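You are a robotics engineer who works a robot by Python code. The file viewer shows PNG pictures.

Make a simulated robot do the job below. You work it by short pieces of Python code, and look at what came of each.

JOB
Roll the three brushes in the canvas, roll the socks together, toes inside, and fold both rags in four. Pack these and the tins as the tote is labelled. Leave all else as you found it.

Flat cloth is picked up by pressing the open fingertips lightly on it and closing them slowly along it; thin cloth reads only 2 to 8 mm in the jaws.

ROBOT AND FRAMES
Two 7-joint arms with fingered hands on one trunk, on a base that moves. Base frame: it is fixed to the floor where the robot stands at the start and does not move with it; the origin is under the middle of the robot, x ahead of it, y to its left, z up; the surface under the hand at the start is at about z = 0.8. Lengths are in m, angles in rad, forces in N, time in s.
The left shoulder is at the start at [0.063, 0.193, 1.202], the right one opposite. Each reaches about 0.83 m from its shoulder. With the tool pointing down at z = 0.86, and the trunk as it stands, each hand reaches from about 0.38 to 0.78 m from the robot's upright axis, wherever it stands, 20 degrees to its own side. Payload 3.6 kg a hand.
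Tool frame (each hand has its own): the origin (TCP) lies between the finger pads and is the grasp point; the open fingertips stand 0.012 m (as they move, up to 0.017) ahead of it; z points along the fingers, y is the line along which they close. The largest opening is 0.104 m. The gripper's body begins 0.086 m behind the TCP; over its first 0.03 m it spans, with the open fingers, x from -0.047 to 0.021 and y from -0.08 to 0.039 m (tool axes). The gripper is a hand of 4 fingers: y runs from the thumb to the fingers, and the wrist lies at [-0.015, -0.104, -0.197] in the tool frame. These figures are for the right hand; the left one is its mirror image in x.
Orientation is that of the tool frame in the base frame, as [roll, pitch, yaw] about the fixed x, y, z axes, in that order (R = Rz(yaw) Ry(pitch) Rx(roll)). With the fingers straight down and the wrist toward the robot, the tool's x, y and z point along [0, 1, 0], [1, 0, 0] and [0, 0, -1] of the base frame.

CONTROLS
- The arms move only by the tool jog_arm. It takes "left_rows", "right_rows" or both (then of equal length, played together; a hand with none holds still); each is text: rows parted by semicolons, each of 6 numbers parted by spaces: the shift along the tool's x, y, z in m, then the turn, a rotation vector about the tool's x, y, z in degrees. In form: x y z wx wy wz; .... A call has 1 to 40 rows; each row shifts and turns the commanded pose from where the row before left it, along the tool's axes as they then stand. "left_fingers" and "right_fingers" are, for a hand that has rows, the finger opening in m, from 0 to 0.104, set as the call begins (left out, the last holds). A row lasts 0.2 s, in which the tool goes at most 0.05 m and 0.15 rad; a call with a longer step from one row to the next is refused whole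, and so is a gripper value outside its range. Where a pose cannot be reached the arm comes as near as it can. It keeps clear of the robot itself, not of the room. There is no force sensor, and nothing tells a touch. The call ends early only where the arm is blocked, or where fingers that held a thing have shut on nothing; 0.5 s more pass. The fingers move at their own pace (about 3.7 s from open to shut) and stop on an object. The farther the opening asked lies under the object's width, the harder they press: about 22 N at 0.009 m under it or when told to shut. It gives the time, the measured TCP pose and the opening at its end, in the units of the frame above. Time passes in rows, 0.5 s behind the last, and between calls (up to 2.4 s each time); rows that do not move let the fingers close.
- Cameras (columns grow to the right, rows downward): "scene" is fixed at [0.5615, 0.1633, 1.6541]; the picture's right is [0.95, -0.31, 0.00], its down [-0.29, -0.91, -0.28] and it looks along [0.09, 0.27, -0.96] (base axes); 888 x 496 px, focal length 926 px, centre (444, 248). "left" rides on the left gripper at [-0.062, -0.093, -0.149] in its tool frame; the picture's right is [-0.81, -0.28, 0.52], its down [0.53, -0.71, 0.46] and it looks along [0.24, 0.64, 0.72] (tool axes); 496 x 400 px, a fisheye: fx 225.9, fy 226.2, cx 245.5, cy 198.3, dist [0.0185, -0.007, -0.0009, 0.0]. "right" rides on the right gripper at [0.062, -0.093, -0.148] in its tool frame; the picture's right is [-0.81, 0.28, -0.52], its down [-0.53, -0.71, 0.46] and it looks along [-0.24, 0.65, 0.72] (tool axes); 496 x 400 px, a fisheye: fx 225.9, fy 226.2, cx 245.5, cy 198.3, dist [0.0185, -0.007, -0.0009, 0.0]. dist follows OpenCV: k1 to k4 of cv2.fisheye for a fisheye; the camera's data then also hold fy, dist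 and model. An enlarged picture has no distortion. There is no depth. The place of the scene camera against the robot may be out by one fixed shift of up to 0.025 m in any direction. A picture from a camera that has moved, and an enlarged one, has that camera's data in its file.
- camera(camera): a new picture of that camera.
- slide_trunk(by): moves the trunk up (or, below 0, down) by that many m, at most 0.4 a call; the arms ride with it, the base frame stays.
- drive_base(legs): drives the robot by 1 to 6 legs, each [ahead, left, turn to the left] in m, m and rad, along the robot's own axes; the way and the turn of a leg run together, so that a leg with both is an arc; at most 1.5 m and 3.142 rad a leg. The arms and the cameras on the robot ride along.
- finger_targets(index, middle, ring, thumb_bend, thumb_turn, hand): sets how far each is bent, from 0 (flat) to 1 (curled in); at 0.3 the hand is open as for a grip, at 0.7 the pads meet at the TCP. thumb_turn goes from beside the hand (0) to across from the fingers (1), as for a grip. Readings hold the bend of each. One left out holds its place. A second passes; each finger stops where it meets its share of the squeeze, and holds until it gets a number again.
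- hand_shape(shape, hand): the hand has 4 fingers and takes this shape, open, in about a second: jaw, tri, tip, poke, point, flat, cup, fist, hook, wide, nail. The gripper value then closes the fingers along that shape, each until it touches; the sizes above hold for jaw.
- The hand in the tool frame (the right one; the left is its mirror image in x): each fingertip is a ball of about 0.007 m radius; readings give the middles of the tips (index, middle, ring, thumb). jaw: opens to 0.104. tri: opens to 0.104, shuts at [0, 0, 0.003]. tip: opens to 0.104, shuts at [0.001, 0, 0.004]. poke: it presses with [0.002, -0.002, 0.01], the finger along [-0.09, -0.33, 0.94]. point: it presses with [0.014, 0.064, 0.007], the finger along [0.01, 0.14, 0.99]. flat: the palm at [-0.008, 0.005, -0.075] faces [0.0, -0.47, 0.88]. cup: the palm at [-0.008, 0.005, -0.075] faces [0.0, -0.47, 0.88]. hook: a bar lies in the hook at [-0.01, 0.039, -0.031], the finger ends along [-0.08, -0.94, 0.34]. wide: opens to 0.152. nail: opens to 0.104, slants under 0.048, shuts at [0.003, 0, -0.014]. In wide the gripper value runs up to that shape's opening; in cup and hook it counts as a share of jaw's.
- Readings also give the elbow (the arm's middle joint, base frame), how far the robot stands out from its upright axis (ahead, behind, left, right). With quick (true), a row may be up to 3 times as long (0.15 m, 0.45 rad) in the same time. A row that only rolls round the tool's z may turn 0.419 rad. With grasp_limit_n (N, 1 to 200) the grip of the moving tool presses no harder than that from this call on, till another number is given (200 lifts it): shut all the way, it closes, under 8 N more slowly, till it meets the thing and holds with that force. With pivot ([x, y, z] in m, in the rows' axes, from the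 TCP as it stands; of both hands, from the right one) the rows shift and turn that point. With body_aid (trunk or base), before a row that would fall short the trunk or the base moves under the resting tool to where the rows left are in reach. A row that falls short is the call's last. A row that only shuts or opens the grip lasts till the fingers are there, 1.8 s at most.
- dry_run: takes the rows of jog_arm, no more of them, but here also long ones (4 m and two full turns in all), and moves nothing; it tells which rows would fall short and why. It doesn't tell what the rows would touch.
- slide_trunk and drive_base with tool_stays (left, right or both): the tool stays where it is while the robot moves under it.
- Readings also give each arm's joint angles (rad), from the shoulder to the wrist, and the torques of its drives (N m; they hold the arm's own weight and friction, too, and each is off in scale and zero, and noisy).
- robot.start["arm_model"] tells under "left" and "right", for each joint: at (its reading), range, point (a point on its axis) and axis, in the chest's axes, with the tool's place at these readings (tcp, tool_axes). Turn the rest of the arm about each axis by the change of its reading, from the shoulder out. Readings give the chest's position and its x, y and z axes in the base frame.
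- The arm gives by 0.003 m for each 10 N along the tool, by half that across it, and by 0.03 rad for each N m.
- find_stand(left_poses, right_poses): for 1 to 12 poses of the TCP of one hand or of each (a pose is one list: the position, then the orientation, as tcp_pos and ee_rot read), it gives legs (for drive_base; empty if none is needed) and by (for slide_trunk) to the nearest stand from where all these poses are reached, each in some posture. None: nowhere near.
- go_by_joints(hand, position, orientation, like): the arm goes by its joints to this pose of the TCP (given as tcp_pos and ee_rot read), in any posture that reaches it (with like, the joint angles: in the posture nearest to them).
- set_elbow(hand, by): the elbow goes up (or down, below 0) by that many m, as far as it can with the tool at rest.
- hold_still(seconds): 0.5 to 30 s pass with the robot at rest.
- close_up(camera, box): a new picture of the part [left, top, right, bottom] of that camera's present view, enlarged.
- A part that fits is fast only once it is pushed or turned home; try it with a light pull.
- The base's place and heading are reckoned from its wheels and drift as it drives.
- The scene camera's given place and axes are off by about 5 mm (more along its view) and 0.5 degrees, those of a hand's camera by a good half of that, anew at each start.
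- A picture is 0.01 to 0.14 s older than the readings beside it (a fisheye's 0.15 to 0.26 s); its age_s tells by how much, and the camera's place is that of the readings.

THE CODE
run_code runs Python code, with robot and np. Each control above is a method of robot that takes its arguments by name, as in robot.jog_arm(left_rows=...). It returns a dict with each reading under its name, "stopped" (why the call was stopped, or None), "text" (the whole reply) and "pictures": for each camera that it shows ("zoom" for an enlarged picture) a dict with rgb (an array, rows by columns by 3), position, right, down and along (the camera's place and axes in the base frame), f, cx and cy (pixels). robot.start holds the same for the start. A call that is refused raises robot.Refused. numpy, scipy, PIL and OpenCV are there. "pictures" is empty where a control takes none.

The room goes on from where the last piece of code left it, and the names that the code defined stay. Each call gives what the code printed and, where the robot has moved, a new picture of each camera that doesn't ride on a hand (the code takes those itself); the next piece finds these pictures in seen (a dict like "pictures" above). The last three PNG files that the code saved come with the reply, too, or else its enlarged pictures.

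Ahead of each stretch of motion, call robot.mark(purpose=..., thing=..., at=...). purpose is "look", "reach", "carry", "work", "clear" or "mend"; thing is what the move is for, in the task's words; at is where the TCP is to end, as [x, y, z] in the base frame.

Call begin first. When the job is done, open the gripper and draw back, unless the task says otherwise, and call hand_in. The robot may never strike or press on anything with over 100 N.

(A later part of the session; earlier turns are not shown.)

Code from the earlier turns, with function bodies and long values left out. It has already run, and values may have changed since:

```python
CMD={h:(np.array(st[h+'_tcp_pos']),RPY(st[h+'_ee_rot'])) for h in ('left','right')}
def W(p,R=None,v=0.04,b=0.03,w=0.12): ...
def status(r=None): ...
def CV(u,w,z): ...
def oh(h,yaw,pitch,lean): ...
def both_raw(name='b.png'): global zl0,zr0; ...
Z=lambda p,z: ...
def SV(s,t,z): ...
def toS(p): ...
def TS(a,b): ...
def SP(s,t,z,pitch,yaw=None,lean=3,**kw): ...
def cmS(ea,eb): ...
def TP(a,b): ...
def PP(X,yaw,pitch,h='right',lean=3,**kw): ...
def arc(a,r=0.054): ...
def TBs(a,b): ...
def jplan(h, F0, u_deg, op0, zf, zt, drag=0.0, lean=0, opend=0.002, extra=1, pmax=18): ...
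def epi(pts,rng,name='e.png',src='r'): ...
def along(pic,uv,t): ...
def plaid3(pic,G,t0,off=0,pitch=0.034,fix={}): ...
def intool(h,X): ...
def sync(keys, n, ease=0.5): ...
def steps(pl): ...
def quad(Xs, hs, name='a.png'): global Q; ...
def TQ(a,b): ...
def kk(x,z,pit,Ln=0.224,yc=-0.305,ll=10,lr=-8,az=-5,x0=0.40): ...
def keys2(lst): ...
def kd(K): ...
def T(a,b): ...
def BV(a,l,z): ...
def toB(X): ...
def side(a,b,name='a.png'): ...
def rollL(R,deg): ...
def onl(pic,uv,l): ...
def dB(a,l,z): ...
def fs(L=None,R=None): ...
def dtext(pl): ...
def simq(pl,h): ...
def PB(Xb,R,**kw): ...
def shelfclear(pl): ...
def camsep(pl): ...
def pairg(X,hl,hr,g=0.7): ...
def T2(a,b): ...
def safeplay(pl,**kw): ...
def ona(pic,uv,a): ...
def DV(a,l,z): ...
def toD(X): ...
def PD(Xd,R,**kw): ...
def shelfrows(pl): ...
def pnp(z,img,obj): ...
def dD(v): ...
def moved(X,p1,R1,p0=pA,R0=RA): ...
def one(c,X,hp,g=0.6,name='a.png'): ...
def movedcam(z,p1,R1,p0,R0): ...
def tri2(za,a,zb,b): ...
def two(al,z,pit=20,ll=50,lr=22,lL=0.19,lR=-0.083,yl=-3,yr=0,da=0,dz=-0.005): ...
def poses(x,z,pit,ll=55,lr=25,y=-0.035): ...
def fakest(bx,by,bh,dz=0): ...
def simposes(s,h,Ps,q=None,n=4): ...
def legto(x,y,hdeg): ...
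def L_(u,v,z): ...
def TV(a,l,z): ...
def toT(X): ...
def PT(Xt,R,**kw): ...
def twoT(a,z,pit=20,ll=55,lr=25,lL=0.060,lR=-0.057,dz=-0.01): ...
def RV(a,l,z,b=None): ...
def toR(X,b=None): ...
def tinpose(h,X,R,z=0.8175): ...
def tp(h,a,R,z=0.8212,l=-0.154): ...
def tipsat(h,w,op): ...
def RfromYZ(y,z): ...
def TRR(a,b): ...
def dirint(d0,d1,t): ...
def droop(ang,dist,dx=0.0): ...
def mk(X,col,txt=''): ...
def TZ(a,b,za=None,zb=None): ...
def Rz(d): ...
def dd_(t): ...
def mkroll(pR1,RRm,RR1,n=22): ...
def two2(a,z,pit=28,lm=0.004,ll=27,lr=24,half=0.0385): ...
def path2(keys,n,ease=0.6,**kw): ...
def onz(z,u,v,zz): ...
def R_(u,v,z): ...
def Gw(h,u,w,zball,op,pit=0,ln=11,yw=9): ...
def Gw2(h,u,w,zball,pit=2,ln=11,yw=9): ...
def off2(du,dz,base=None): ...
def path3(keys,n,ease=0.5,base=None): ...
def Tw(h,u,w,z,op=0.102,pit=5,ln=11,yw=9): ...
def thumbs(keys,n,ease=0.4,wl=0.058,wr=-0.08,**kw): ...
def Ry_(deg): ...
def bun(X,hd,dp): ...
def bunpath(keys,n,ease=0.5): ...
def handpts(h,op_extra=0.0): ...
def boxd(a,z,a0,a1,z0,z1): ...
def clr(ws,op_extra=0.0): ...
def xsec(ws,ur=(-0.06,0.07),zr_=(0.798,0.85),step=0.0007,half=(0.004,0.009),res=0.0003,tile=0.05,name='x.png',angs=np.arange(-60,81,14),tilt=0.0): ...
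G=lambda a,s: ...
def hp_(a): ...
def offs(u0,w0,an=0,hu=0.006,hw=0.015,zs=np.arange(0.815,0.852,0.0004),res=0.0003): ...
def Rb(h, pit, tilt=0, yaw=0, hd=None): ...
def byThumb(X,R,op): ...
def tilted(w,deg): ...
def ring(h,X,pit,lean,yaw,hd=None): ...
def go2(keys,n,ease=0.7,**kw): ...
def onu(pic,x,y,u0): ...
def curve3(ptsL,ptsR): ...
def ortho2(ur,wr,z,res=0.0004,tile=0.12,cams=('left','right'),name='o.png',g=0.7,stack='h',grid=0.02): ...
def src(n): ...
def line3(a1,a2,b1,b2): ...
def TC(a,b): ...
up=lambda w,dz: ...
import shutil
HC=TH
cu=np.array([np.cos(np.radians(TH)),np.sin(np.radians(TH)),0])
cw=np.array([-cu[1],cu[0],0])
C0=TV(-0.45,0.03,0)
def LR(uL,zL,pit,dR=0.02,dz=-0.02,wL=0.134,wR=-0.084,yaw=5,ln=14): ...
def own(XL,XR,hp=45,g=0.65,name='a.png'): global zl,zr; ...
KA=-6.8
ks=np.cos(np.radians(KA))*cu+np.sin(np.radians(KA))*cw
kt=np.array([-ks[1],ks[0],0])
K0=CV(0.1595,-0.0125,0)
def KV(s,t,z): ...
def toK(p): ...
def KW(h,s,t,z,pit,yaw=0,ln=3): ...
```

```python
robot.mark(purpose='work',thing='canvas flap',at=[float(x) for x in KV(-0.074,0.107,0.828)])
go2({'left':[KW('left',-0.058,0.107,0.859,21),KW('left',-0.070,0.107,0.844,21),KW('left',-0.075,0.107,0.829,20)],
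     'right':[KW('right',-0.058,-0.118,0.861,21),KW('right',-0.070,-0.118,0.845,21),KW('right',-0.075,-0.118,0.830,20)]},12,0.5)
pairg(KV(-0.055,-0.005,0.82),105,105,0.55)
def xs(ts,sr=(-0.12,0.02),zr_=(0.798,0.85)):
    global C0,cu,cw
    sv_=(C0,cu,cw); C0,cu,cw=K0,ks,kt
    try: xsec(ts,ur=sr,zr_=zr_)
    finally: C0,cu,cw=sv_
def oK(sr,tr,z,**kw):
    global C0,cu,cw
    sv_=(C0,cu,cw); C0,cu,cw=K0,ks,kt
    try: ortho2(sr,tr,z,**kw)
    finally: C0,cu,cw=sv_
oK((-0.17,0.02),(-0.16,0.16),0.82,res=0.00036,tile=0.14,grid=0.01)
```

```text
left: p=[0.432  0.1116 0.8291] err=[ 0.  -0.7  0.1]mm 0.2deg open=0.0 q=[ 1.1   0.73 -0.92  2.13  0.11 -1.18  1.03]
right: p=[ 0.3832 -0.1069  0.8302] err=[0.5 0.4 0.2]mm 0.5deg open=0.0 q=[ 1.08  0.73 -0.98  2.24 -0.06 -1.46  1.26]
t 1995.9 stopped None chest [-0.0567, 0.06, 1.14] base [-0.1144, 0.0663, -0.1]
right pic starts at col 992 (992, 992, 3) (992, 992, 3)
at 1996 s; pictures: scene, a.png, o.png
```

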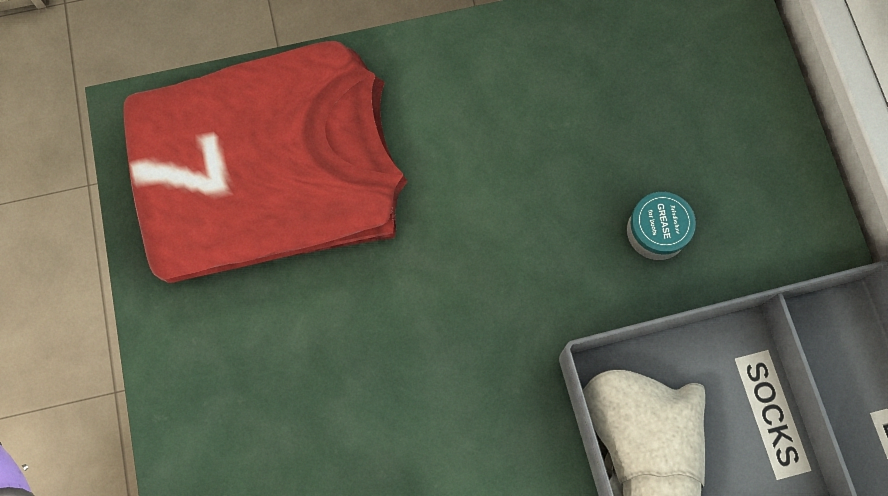

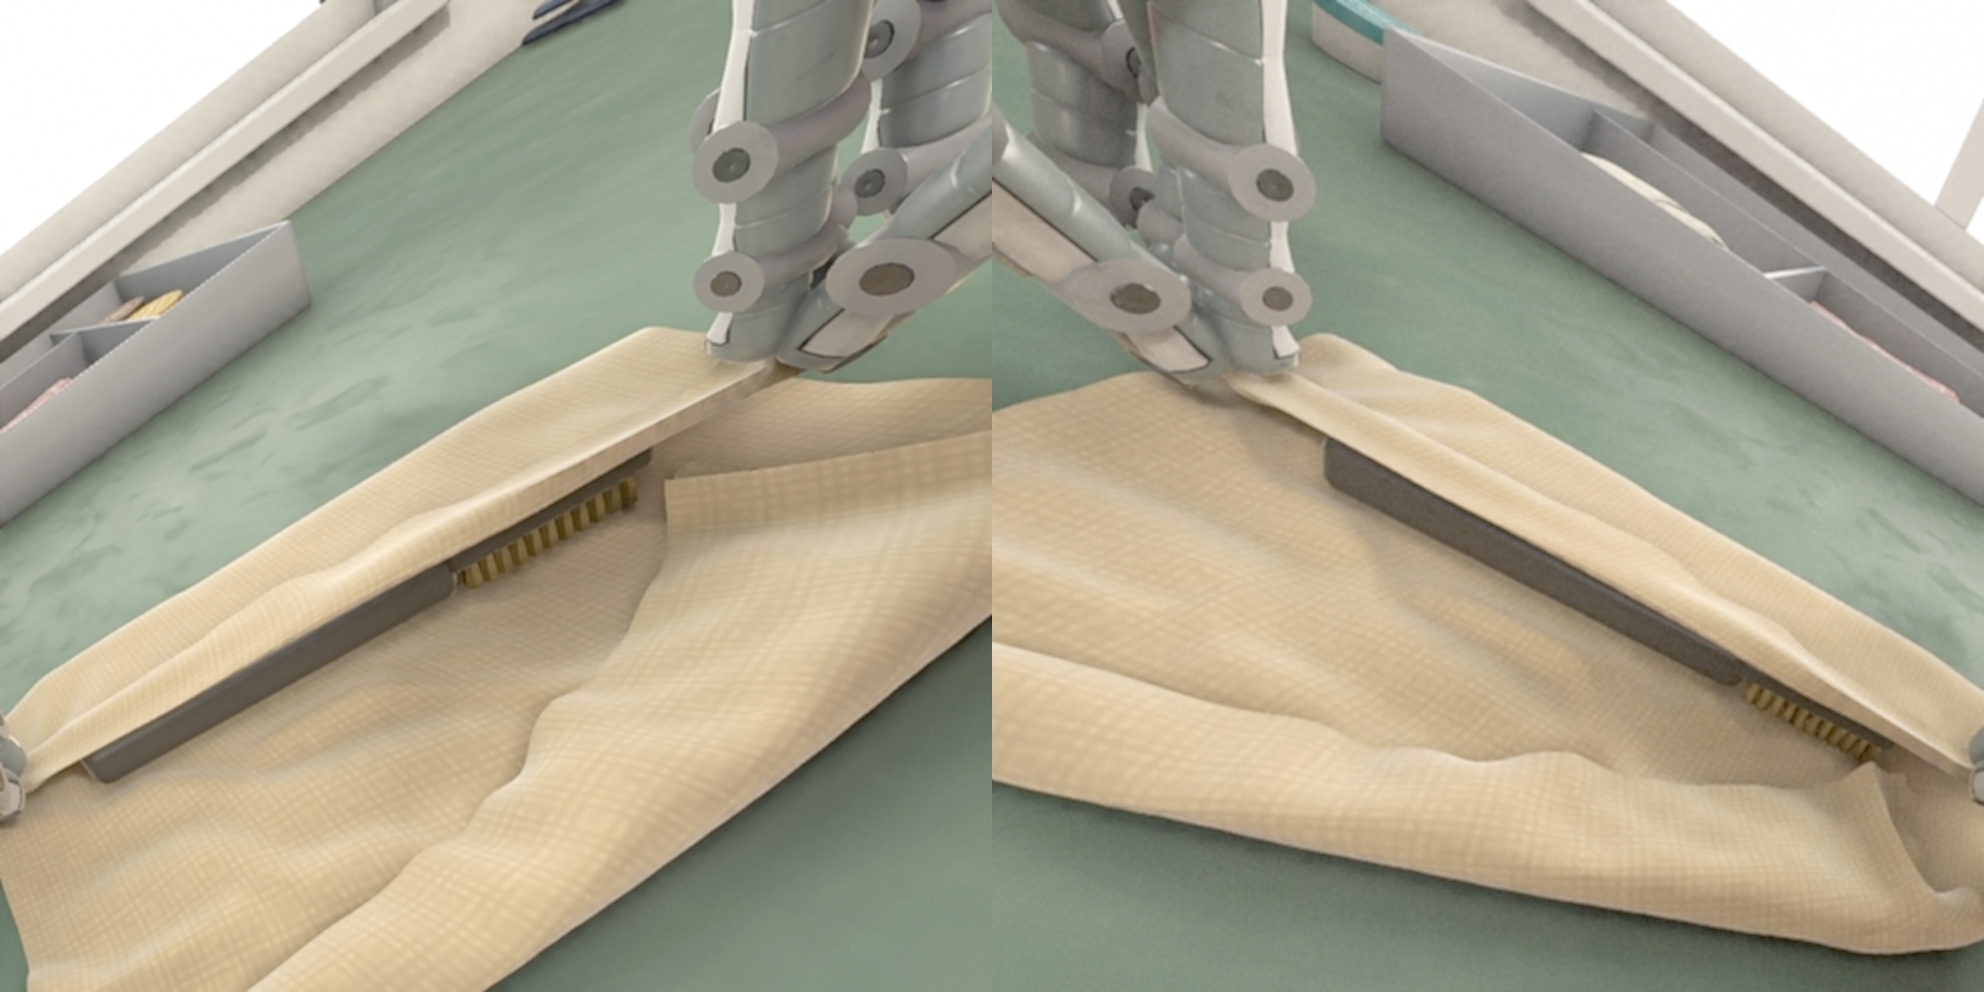

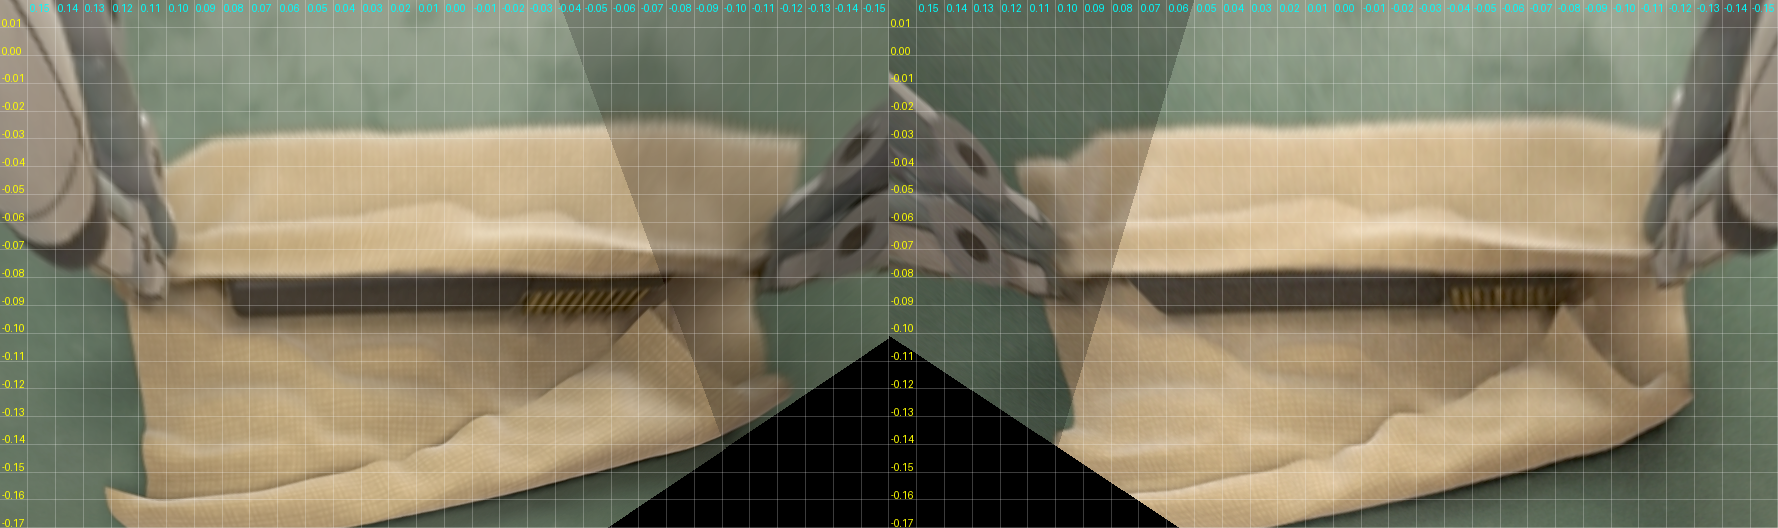

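```python
robot.mark(purpose='work',thing='canvas flap',at=[float(x) for x in KV(-0.077,0.107,0.819)])
go2({'left':[KW('left',-0.077,0.107,0.819,14)],'right':[KW('right',-0.077,-0.118,0.821,14)]},6,0.5)
pairg(KV(-0.07,-0.005,0.815),105,105,0.55); shutil.copy('a.png','b.png')
robot.mark(purpose='clear',thing='canvas flap',at=[float(x) for x in KV(-0.11,0.107,0.86)])
try: go2({'left':[KW('left',-0.083,0.107,0.822,12)],'right':[KW('right',-0.083,-0.118,0.824,12)]},3,0.0,lf=0.016,rf=0.016)
except RuntimeError as e: print(e)
go2({'left':[KW('left',-0.096,0.107,0.832,8),KW('left',-0.108,0.109,0.848,5),KW('left',-0.118,0.112,0.868,3)],
     'right':[KW('right',-0.096,-0.118,0.834,8),KW('right',-0.106,-0.118,0.850,5),KW('right',-0.112,-0.118,0.868,3)]},10,0.5,lf=0.02,rf=0.02)
pairg(KV(-0.09,-0.005,0.815),110,110,0.55)
oK((-0.20,0.0),(-0.16,0.16),0.815,res=0.00036,tile=0.14,grid=0.01)
```

```text
left: p=[0.4298 0.1115 0.8201] err=[-0.2 -1.2  1.1]mm 0.3deg open=0.0 q=[ 1.16  0.72 -0.94  2.09  0.24 -1.23  1.  ]
right: p=[ 0.3806 -0.1065  0.8214] err=[-0.1  0.3  0.4]mm 0.3deg open=0.0 q=[ 1.11  0.72 -0.95  2.21  0.08 -1.48  1.21]
t 1997.4 stopped None chest [-0.0567, 0.0599, 1.1393] base [-0.1144, 0.0663, -0.1]
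right pic starts at col 992 (992, 992, 3) (992, 992, 3)
left: p=[0.4246 0.1136 0.8217] err=[ 0.5 -0.4 -0.3]mm 0.2deg open=0.0132 q=[ 1.18  0.72 -0.94  2.1   0.29 -1.27  0.99]
right: p=[ 0.375  -0.1054  0.8237] err=[ 0.1  0.1 -0.3]mm 0.2deg open=0.0162 q=[ 1.13  0.72 -0.96  2.22  0.14 -1.52  1.21]
t 1998.6 stopped None chest [-0.0567, 0.06, 1.1397] base [-0.1144, 0.0663, -0.1]
left: p=[0.3909 0.1259 0.8673] err=[-0.2 -0.7 -0.7]mm 0.3deg open=0.0176 q=[ 1.28  0.74 -0.86  2.21  0.56 -1.52  0.96]
right: p=[ 0.3471 -0.0994  0.8683] err=[ 0.5 -0.2  0.3]mm 0.2deg open=0.0195 q=[ 1.23  0.69 -0.85  2.3   0.41 -1.76  1.17]
t 2000.9 stopped None chest [-0.0567, 0.0599, 1.1397] base [-0.1144, 0.0663, -0.1]
right pic starts at col 992 (992, 992, 3) (992, 992, 3)
at 2001 s; pictures: scene, b.png, a.png, o.png
```

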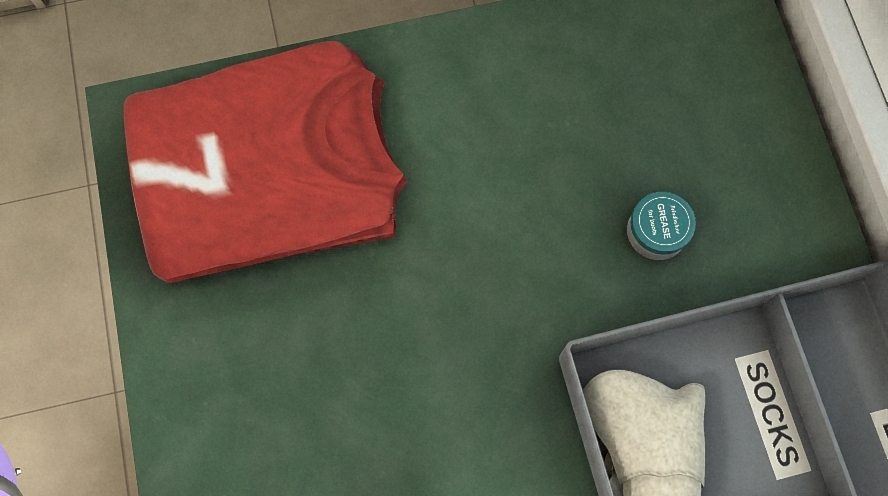

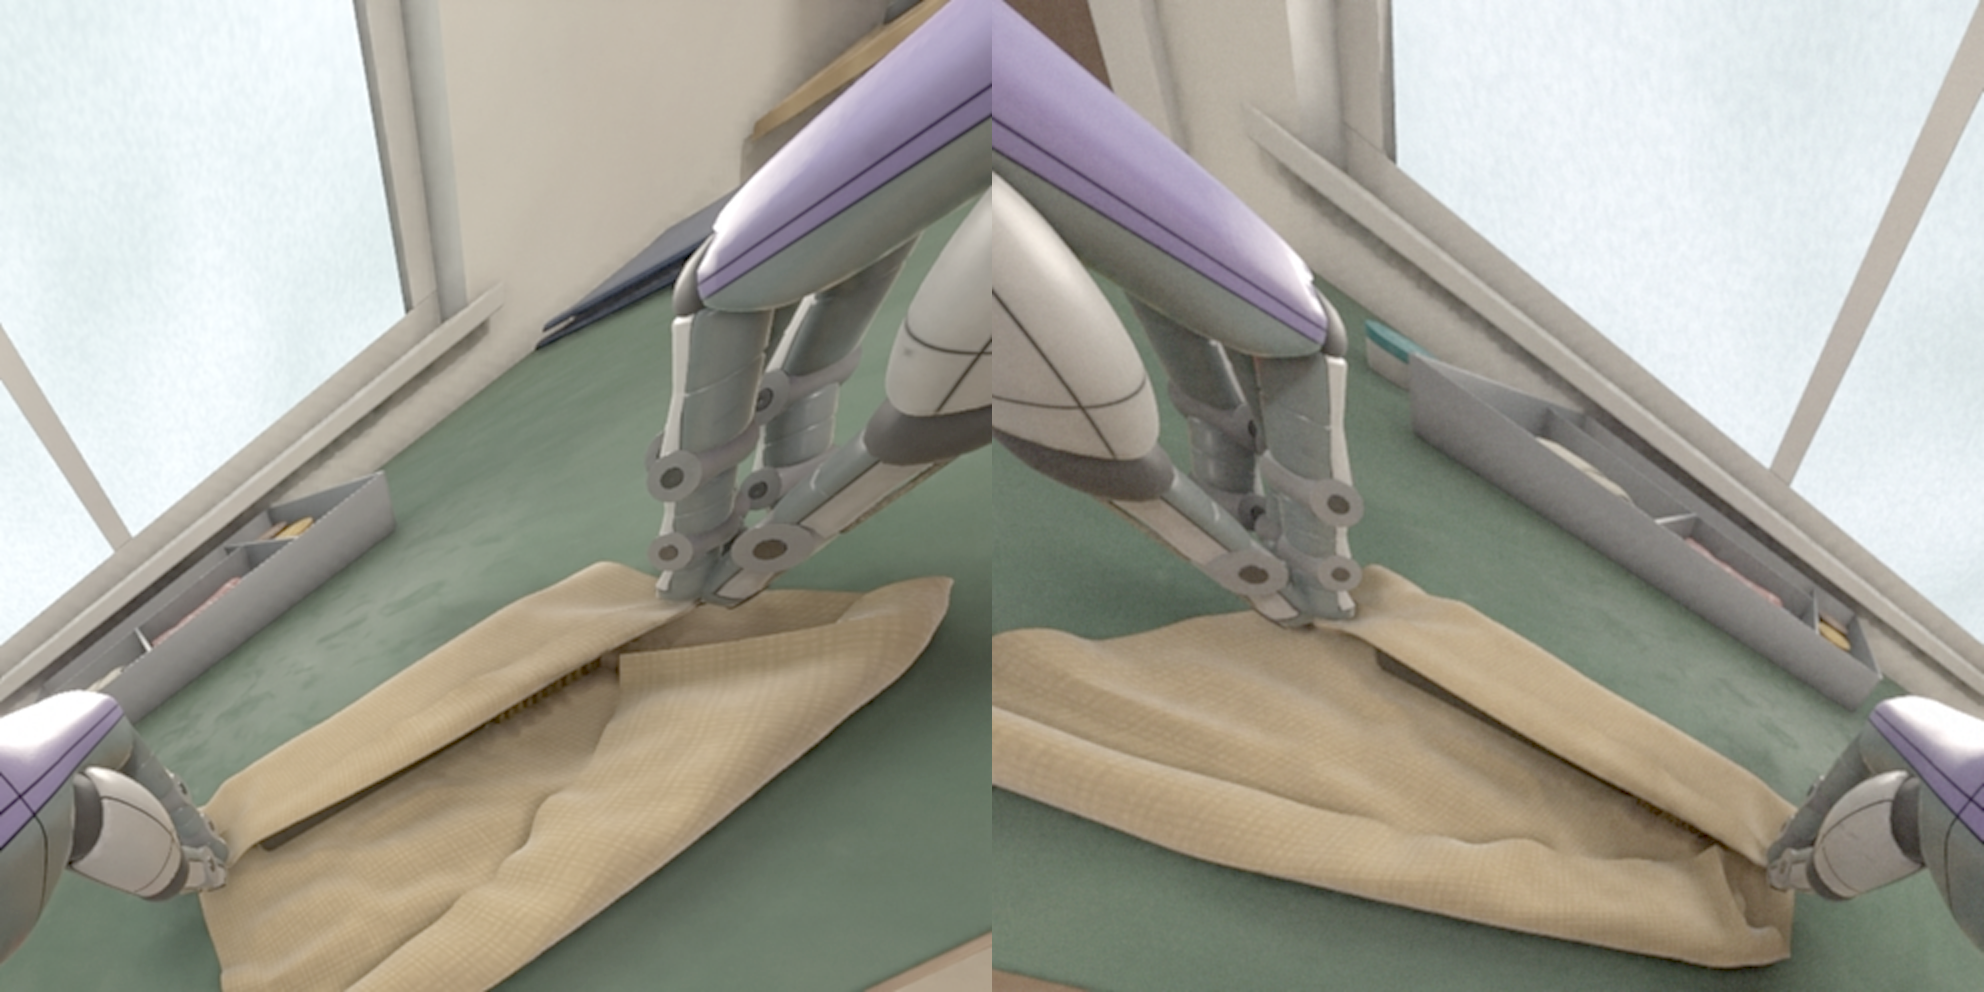

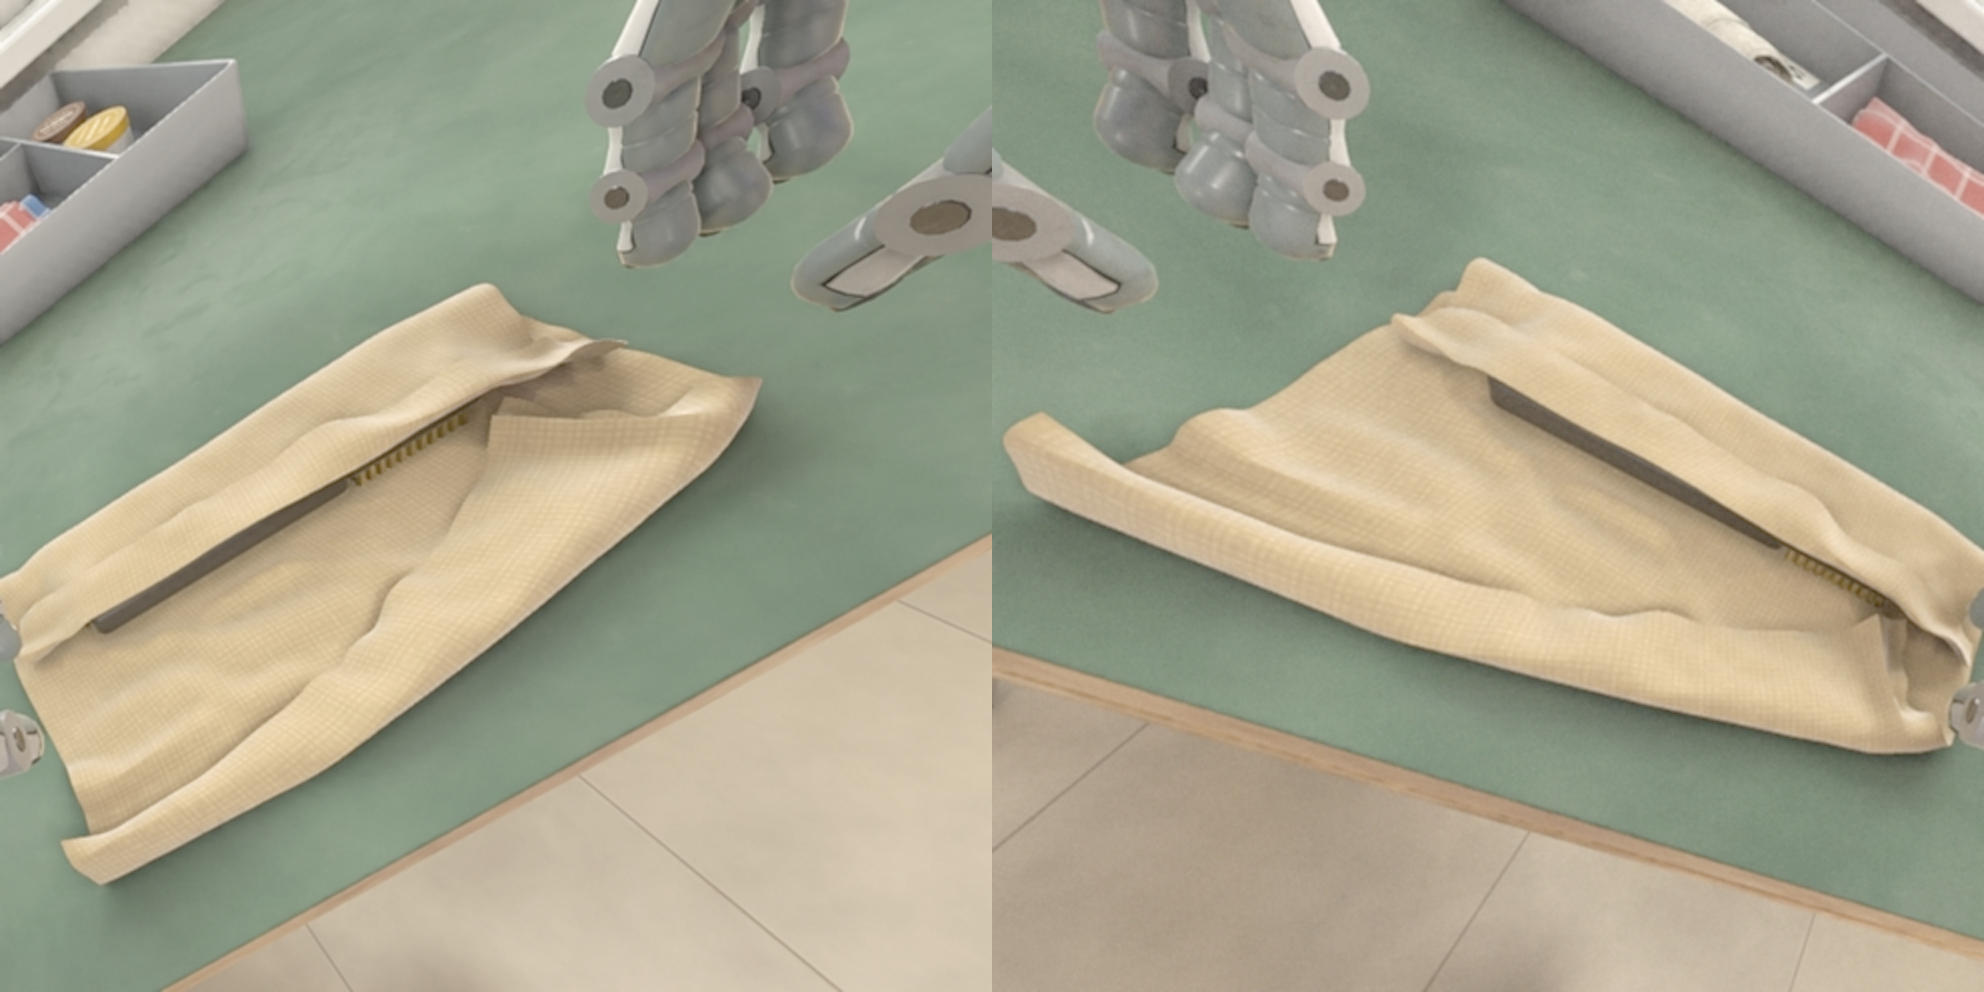

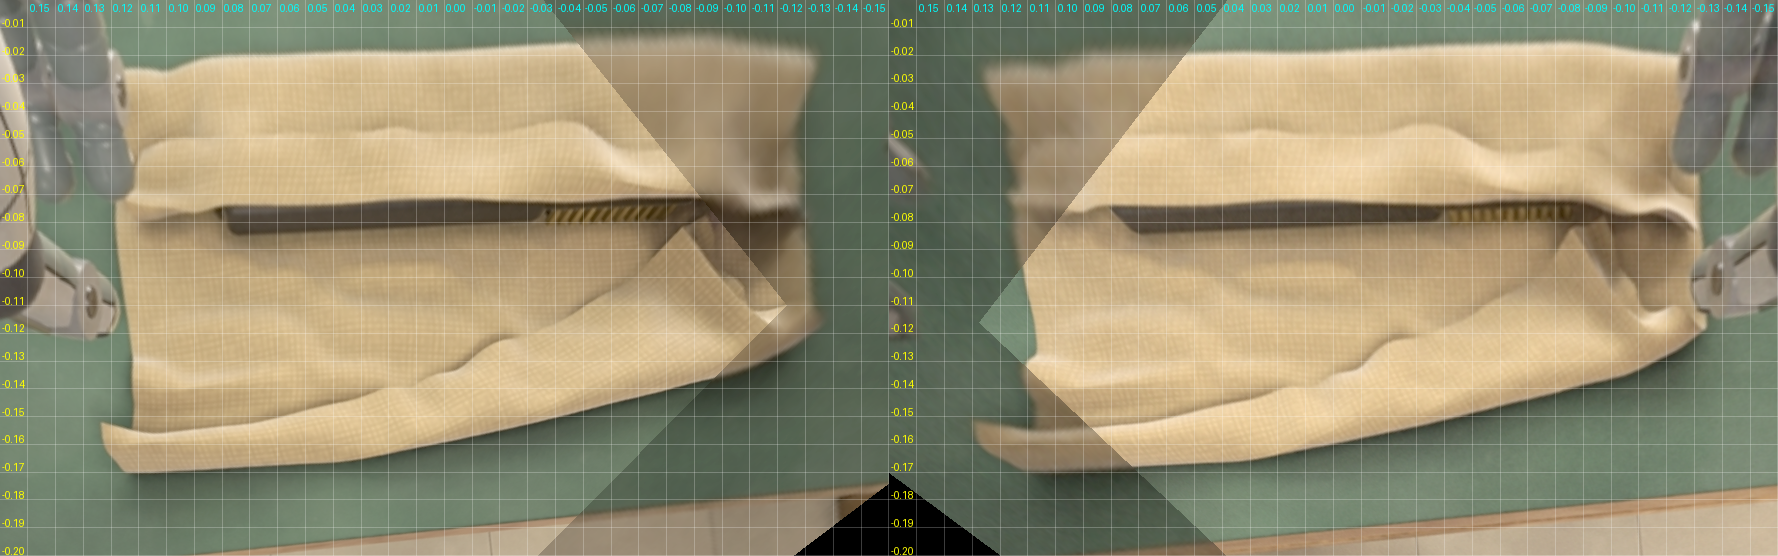

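```python
pairg(KV(-0.06,-0.07,0.825),34,48,0.75); shutil.copy('a.png','b.png')
pairg(KV(-0.06,0.07,0.825),48,34,0.75)
xs([0.10,0.06,0.02,-0.02,-0.05,-0.08],sr=(-0.11,0.0),zr_=(0.798,0.845))
```

```text
right pic starts at col 992 (992, 992, 3) (992, 992, 3)
right pic starts at col 992 (992, 992, 3) (992, 992, 3)
at 2001 s; pictures: b.png, a.png, x.png
```

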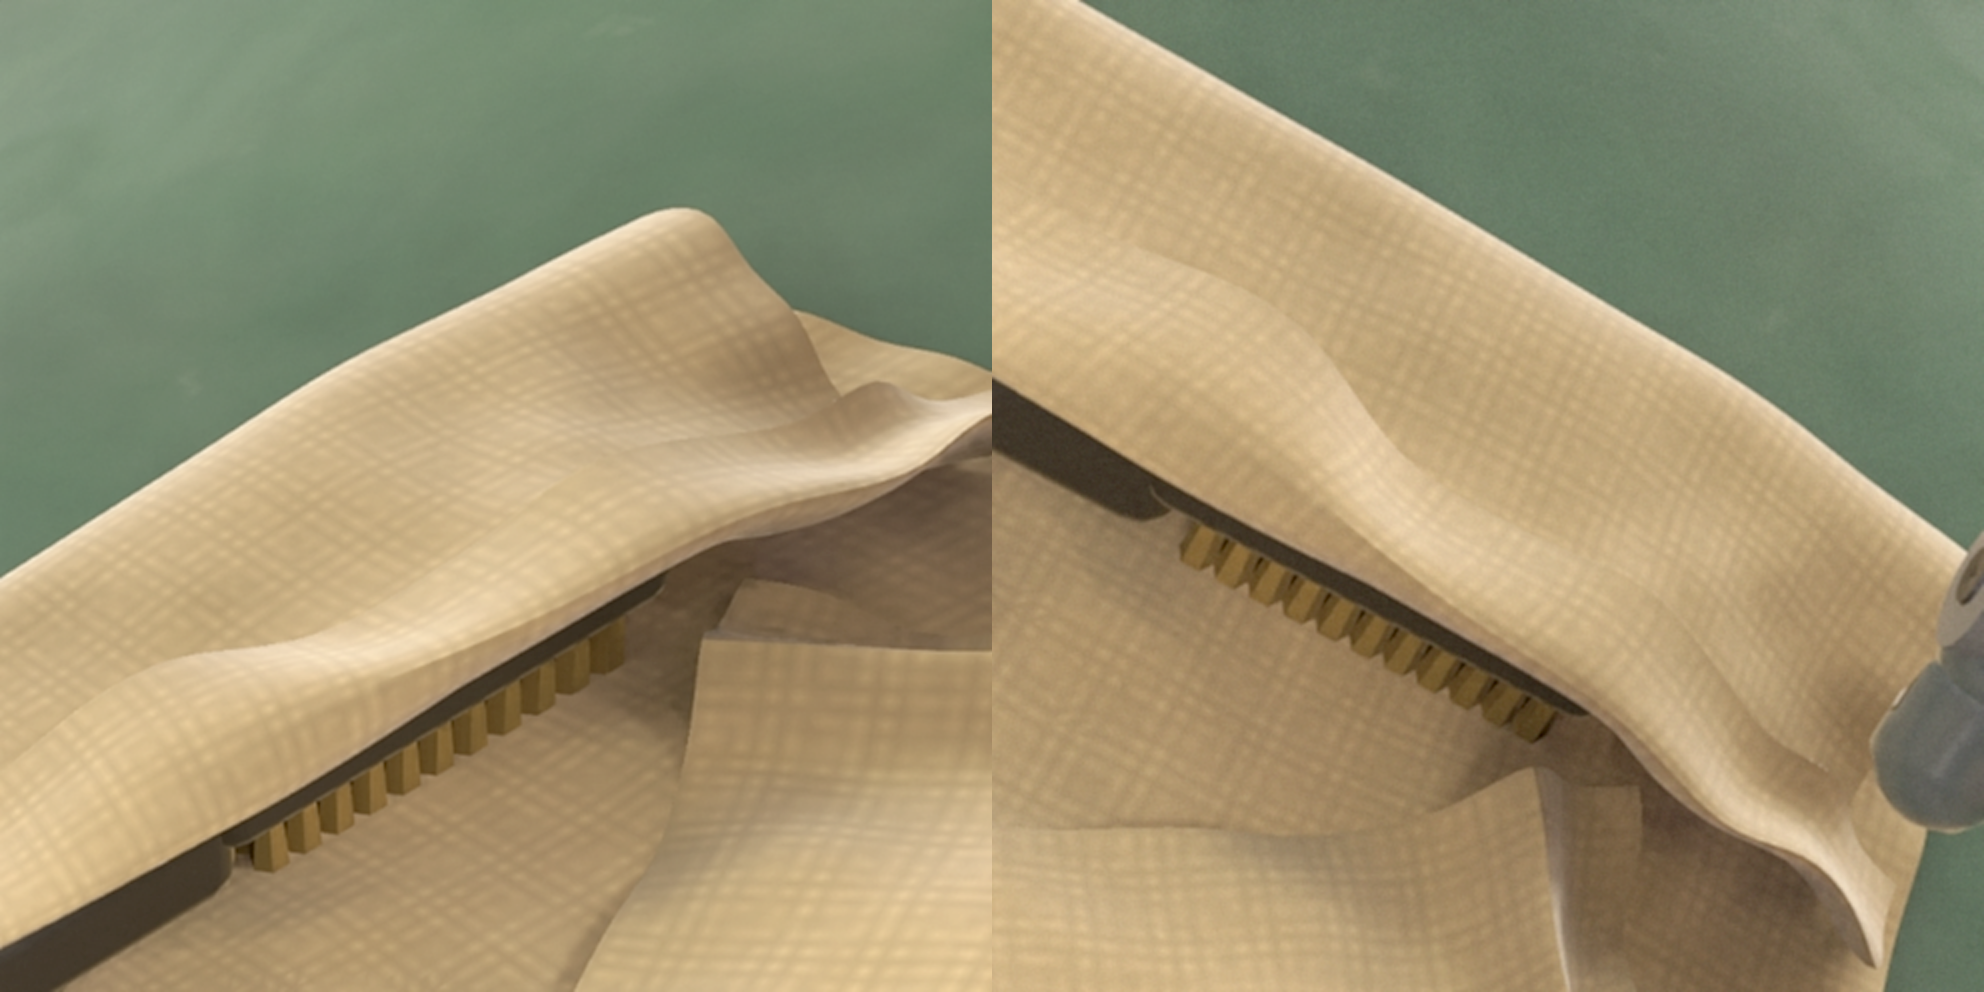

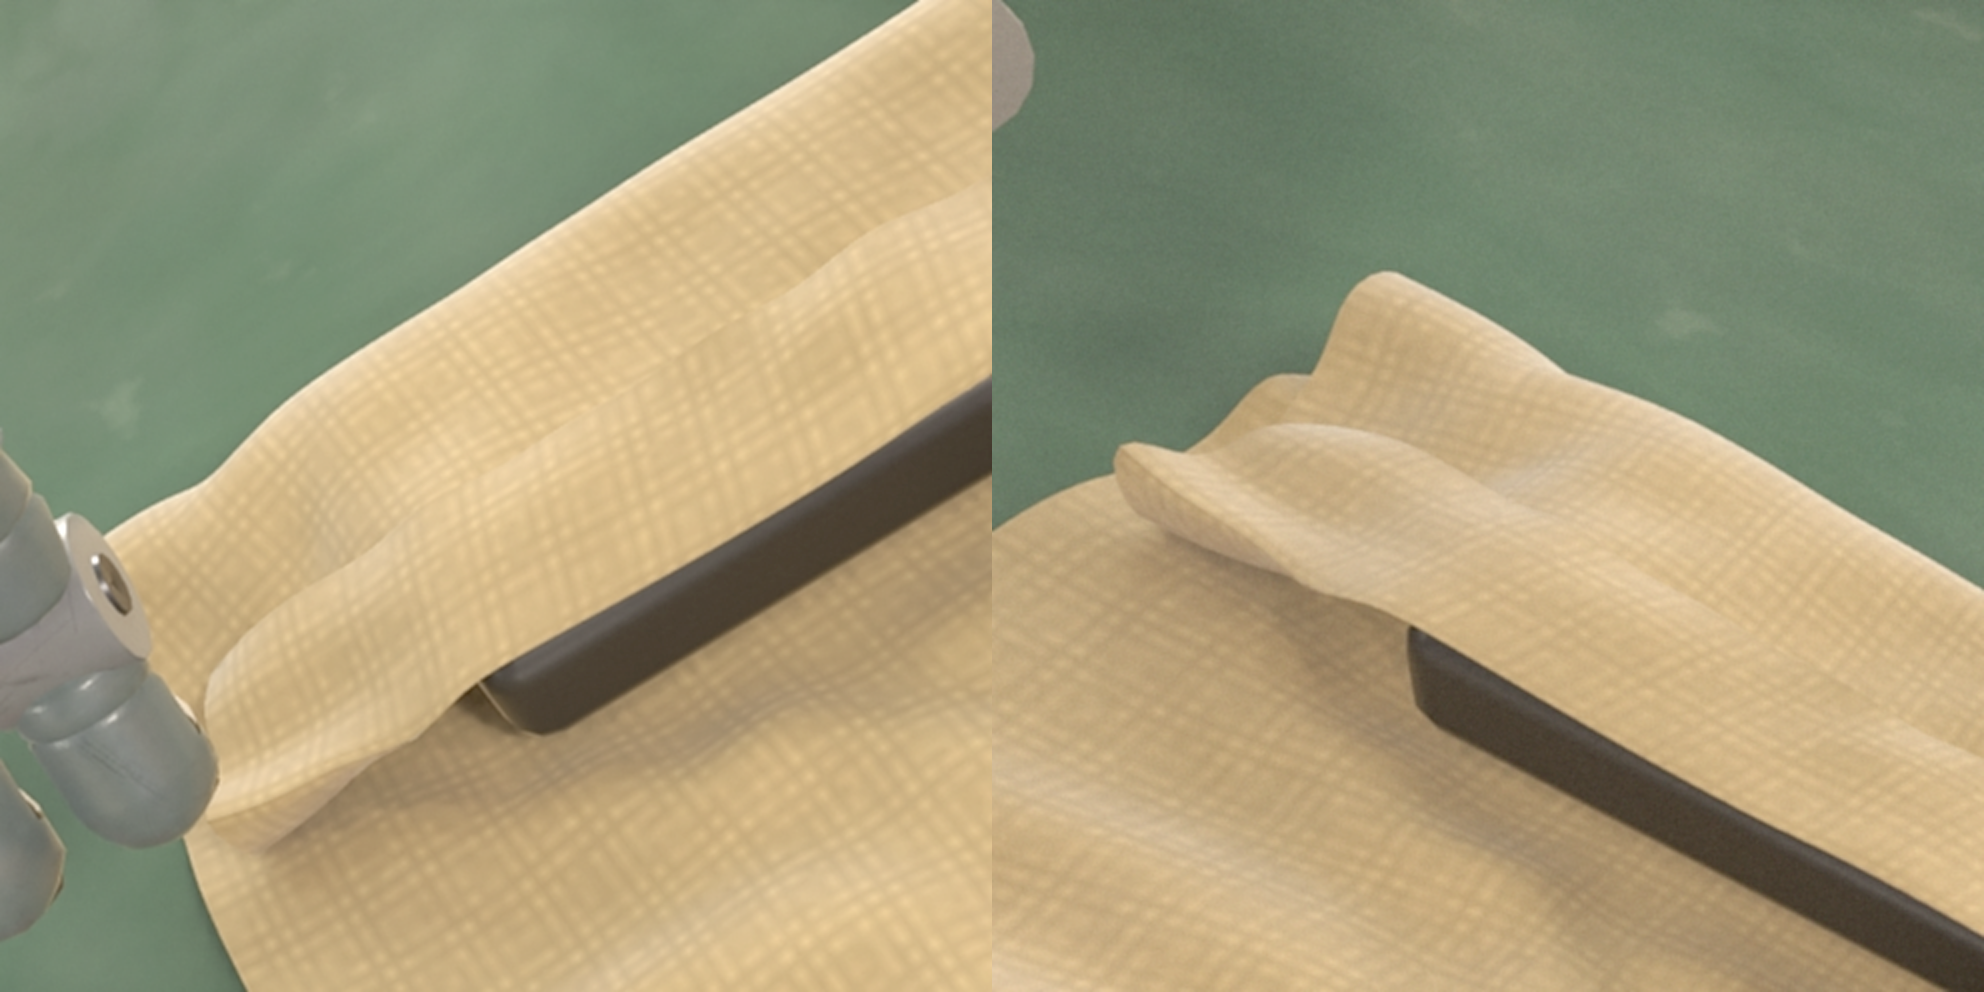

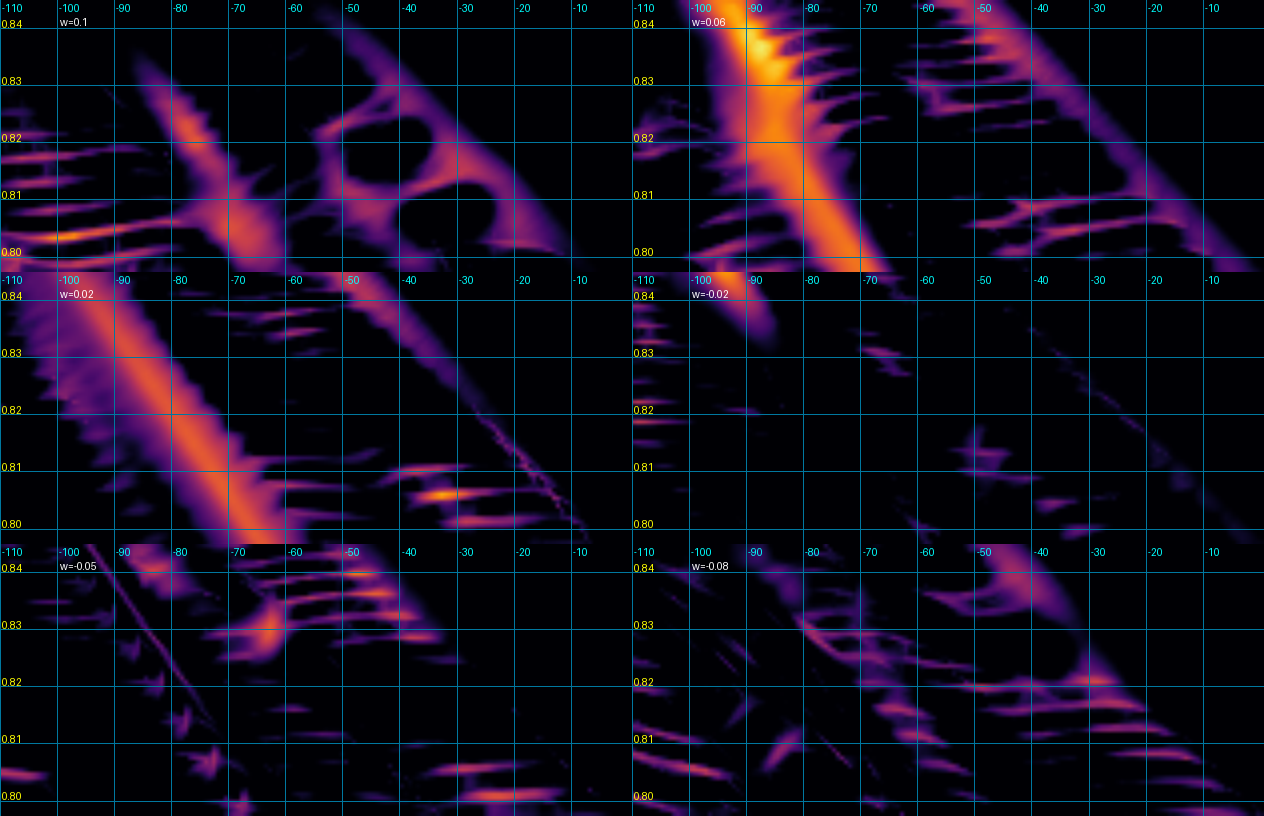

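```python
import time
status()
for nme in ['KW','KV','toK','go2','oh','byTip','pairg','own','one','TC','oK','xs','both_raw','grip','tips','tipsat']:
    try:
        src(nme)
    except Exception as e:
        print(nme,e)
both_raw()
```

```text
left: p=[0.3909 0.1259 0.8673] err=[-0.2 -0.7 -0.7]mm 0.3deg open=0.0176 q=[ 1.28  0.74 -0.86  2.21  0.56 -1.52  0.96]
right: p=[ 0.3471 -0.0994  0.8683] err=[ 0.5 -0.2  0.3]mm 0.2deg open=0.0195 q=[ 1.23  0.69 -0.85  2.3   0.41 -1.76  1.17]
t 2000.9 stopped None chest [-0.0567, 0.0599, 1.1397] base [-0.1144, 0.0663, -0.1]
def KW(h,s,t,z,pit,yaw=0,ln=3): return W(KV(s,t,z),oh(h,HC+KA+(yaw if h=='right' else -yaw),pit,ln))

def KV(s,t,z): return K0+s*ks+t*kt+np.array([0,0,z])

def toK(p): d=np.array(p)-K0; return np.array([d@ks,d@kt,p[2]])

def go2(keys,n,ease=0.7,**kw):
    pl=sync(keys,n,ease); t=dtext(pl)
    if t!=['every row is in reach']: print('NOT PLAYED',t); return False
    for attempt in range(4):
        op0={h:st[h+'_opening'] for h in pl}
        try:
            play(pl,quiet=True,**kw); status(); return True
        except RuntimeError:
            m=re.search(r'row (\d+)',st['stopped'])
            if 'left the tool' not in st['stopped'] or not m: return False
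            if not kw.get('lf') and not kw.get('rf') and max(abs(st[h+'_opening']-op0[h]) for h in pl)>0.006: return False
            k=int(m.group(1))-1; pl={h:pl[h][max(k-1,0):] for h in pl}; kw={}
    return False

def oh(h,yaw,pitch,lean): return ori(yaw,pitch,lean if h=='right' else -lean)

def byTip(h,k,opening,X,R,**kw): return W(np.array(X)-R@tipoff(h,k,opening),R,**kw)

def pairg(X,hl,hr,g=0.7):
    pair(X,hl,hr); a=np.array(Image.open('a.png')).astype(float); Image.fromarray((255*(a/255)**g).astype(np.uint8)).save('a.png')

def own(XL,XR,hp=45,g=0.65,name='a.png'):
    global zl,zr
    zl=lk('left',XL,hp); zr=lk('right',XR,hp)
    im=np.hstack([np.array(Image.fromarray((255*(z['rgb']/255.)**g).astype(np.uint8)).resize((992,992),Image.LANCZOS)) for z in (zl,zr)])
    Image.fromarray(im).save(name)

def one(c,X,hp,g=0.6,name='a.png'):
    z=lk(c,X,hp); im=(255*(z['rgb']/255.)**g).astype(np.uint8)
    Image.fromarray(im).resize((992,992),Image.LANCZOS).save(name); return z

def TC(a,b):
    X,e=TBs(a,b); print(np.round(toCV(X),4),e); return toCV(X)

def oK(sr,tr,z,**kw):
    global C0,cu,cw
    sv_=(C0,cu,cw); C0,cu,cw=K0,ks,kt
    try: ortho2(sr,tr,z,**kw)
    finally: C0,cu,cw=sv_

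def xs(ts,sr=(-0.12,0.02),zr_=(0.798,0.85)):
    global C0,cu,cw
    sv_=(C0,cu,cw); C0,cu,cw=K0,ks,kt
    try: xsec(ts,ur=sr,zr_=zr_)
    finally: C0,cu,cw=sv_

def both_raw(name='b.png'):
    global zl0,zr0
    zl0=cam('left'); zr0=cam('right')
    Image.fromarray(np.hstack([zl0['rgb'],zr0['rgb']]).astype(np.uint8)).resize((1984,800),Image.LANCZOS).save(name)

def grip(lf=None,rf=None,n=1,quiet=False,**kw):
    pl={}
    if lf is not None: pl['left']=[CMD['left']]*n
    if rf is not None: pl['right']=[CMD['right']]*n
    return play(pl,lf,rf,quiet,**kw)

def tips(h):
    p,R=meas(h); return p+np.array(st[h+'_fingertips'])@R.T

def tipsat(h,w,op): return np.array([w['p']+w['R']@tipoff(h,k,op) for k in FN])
at 2001 s; pictures: b.png
```

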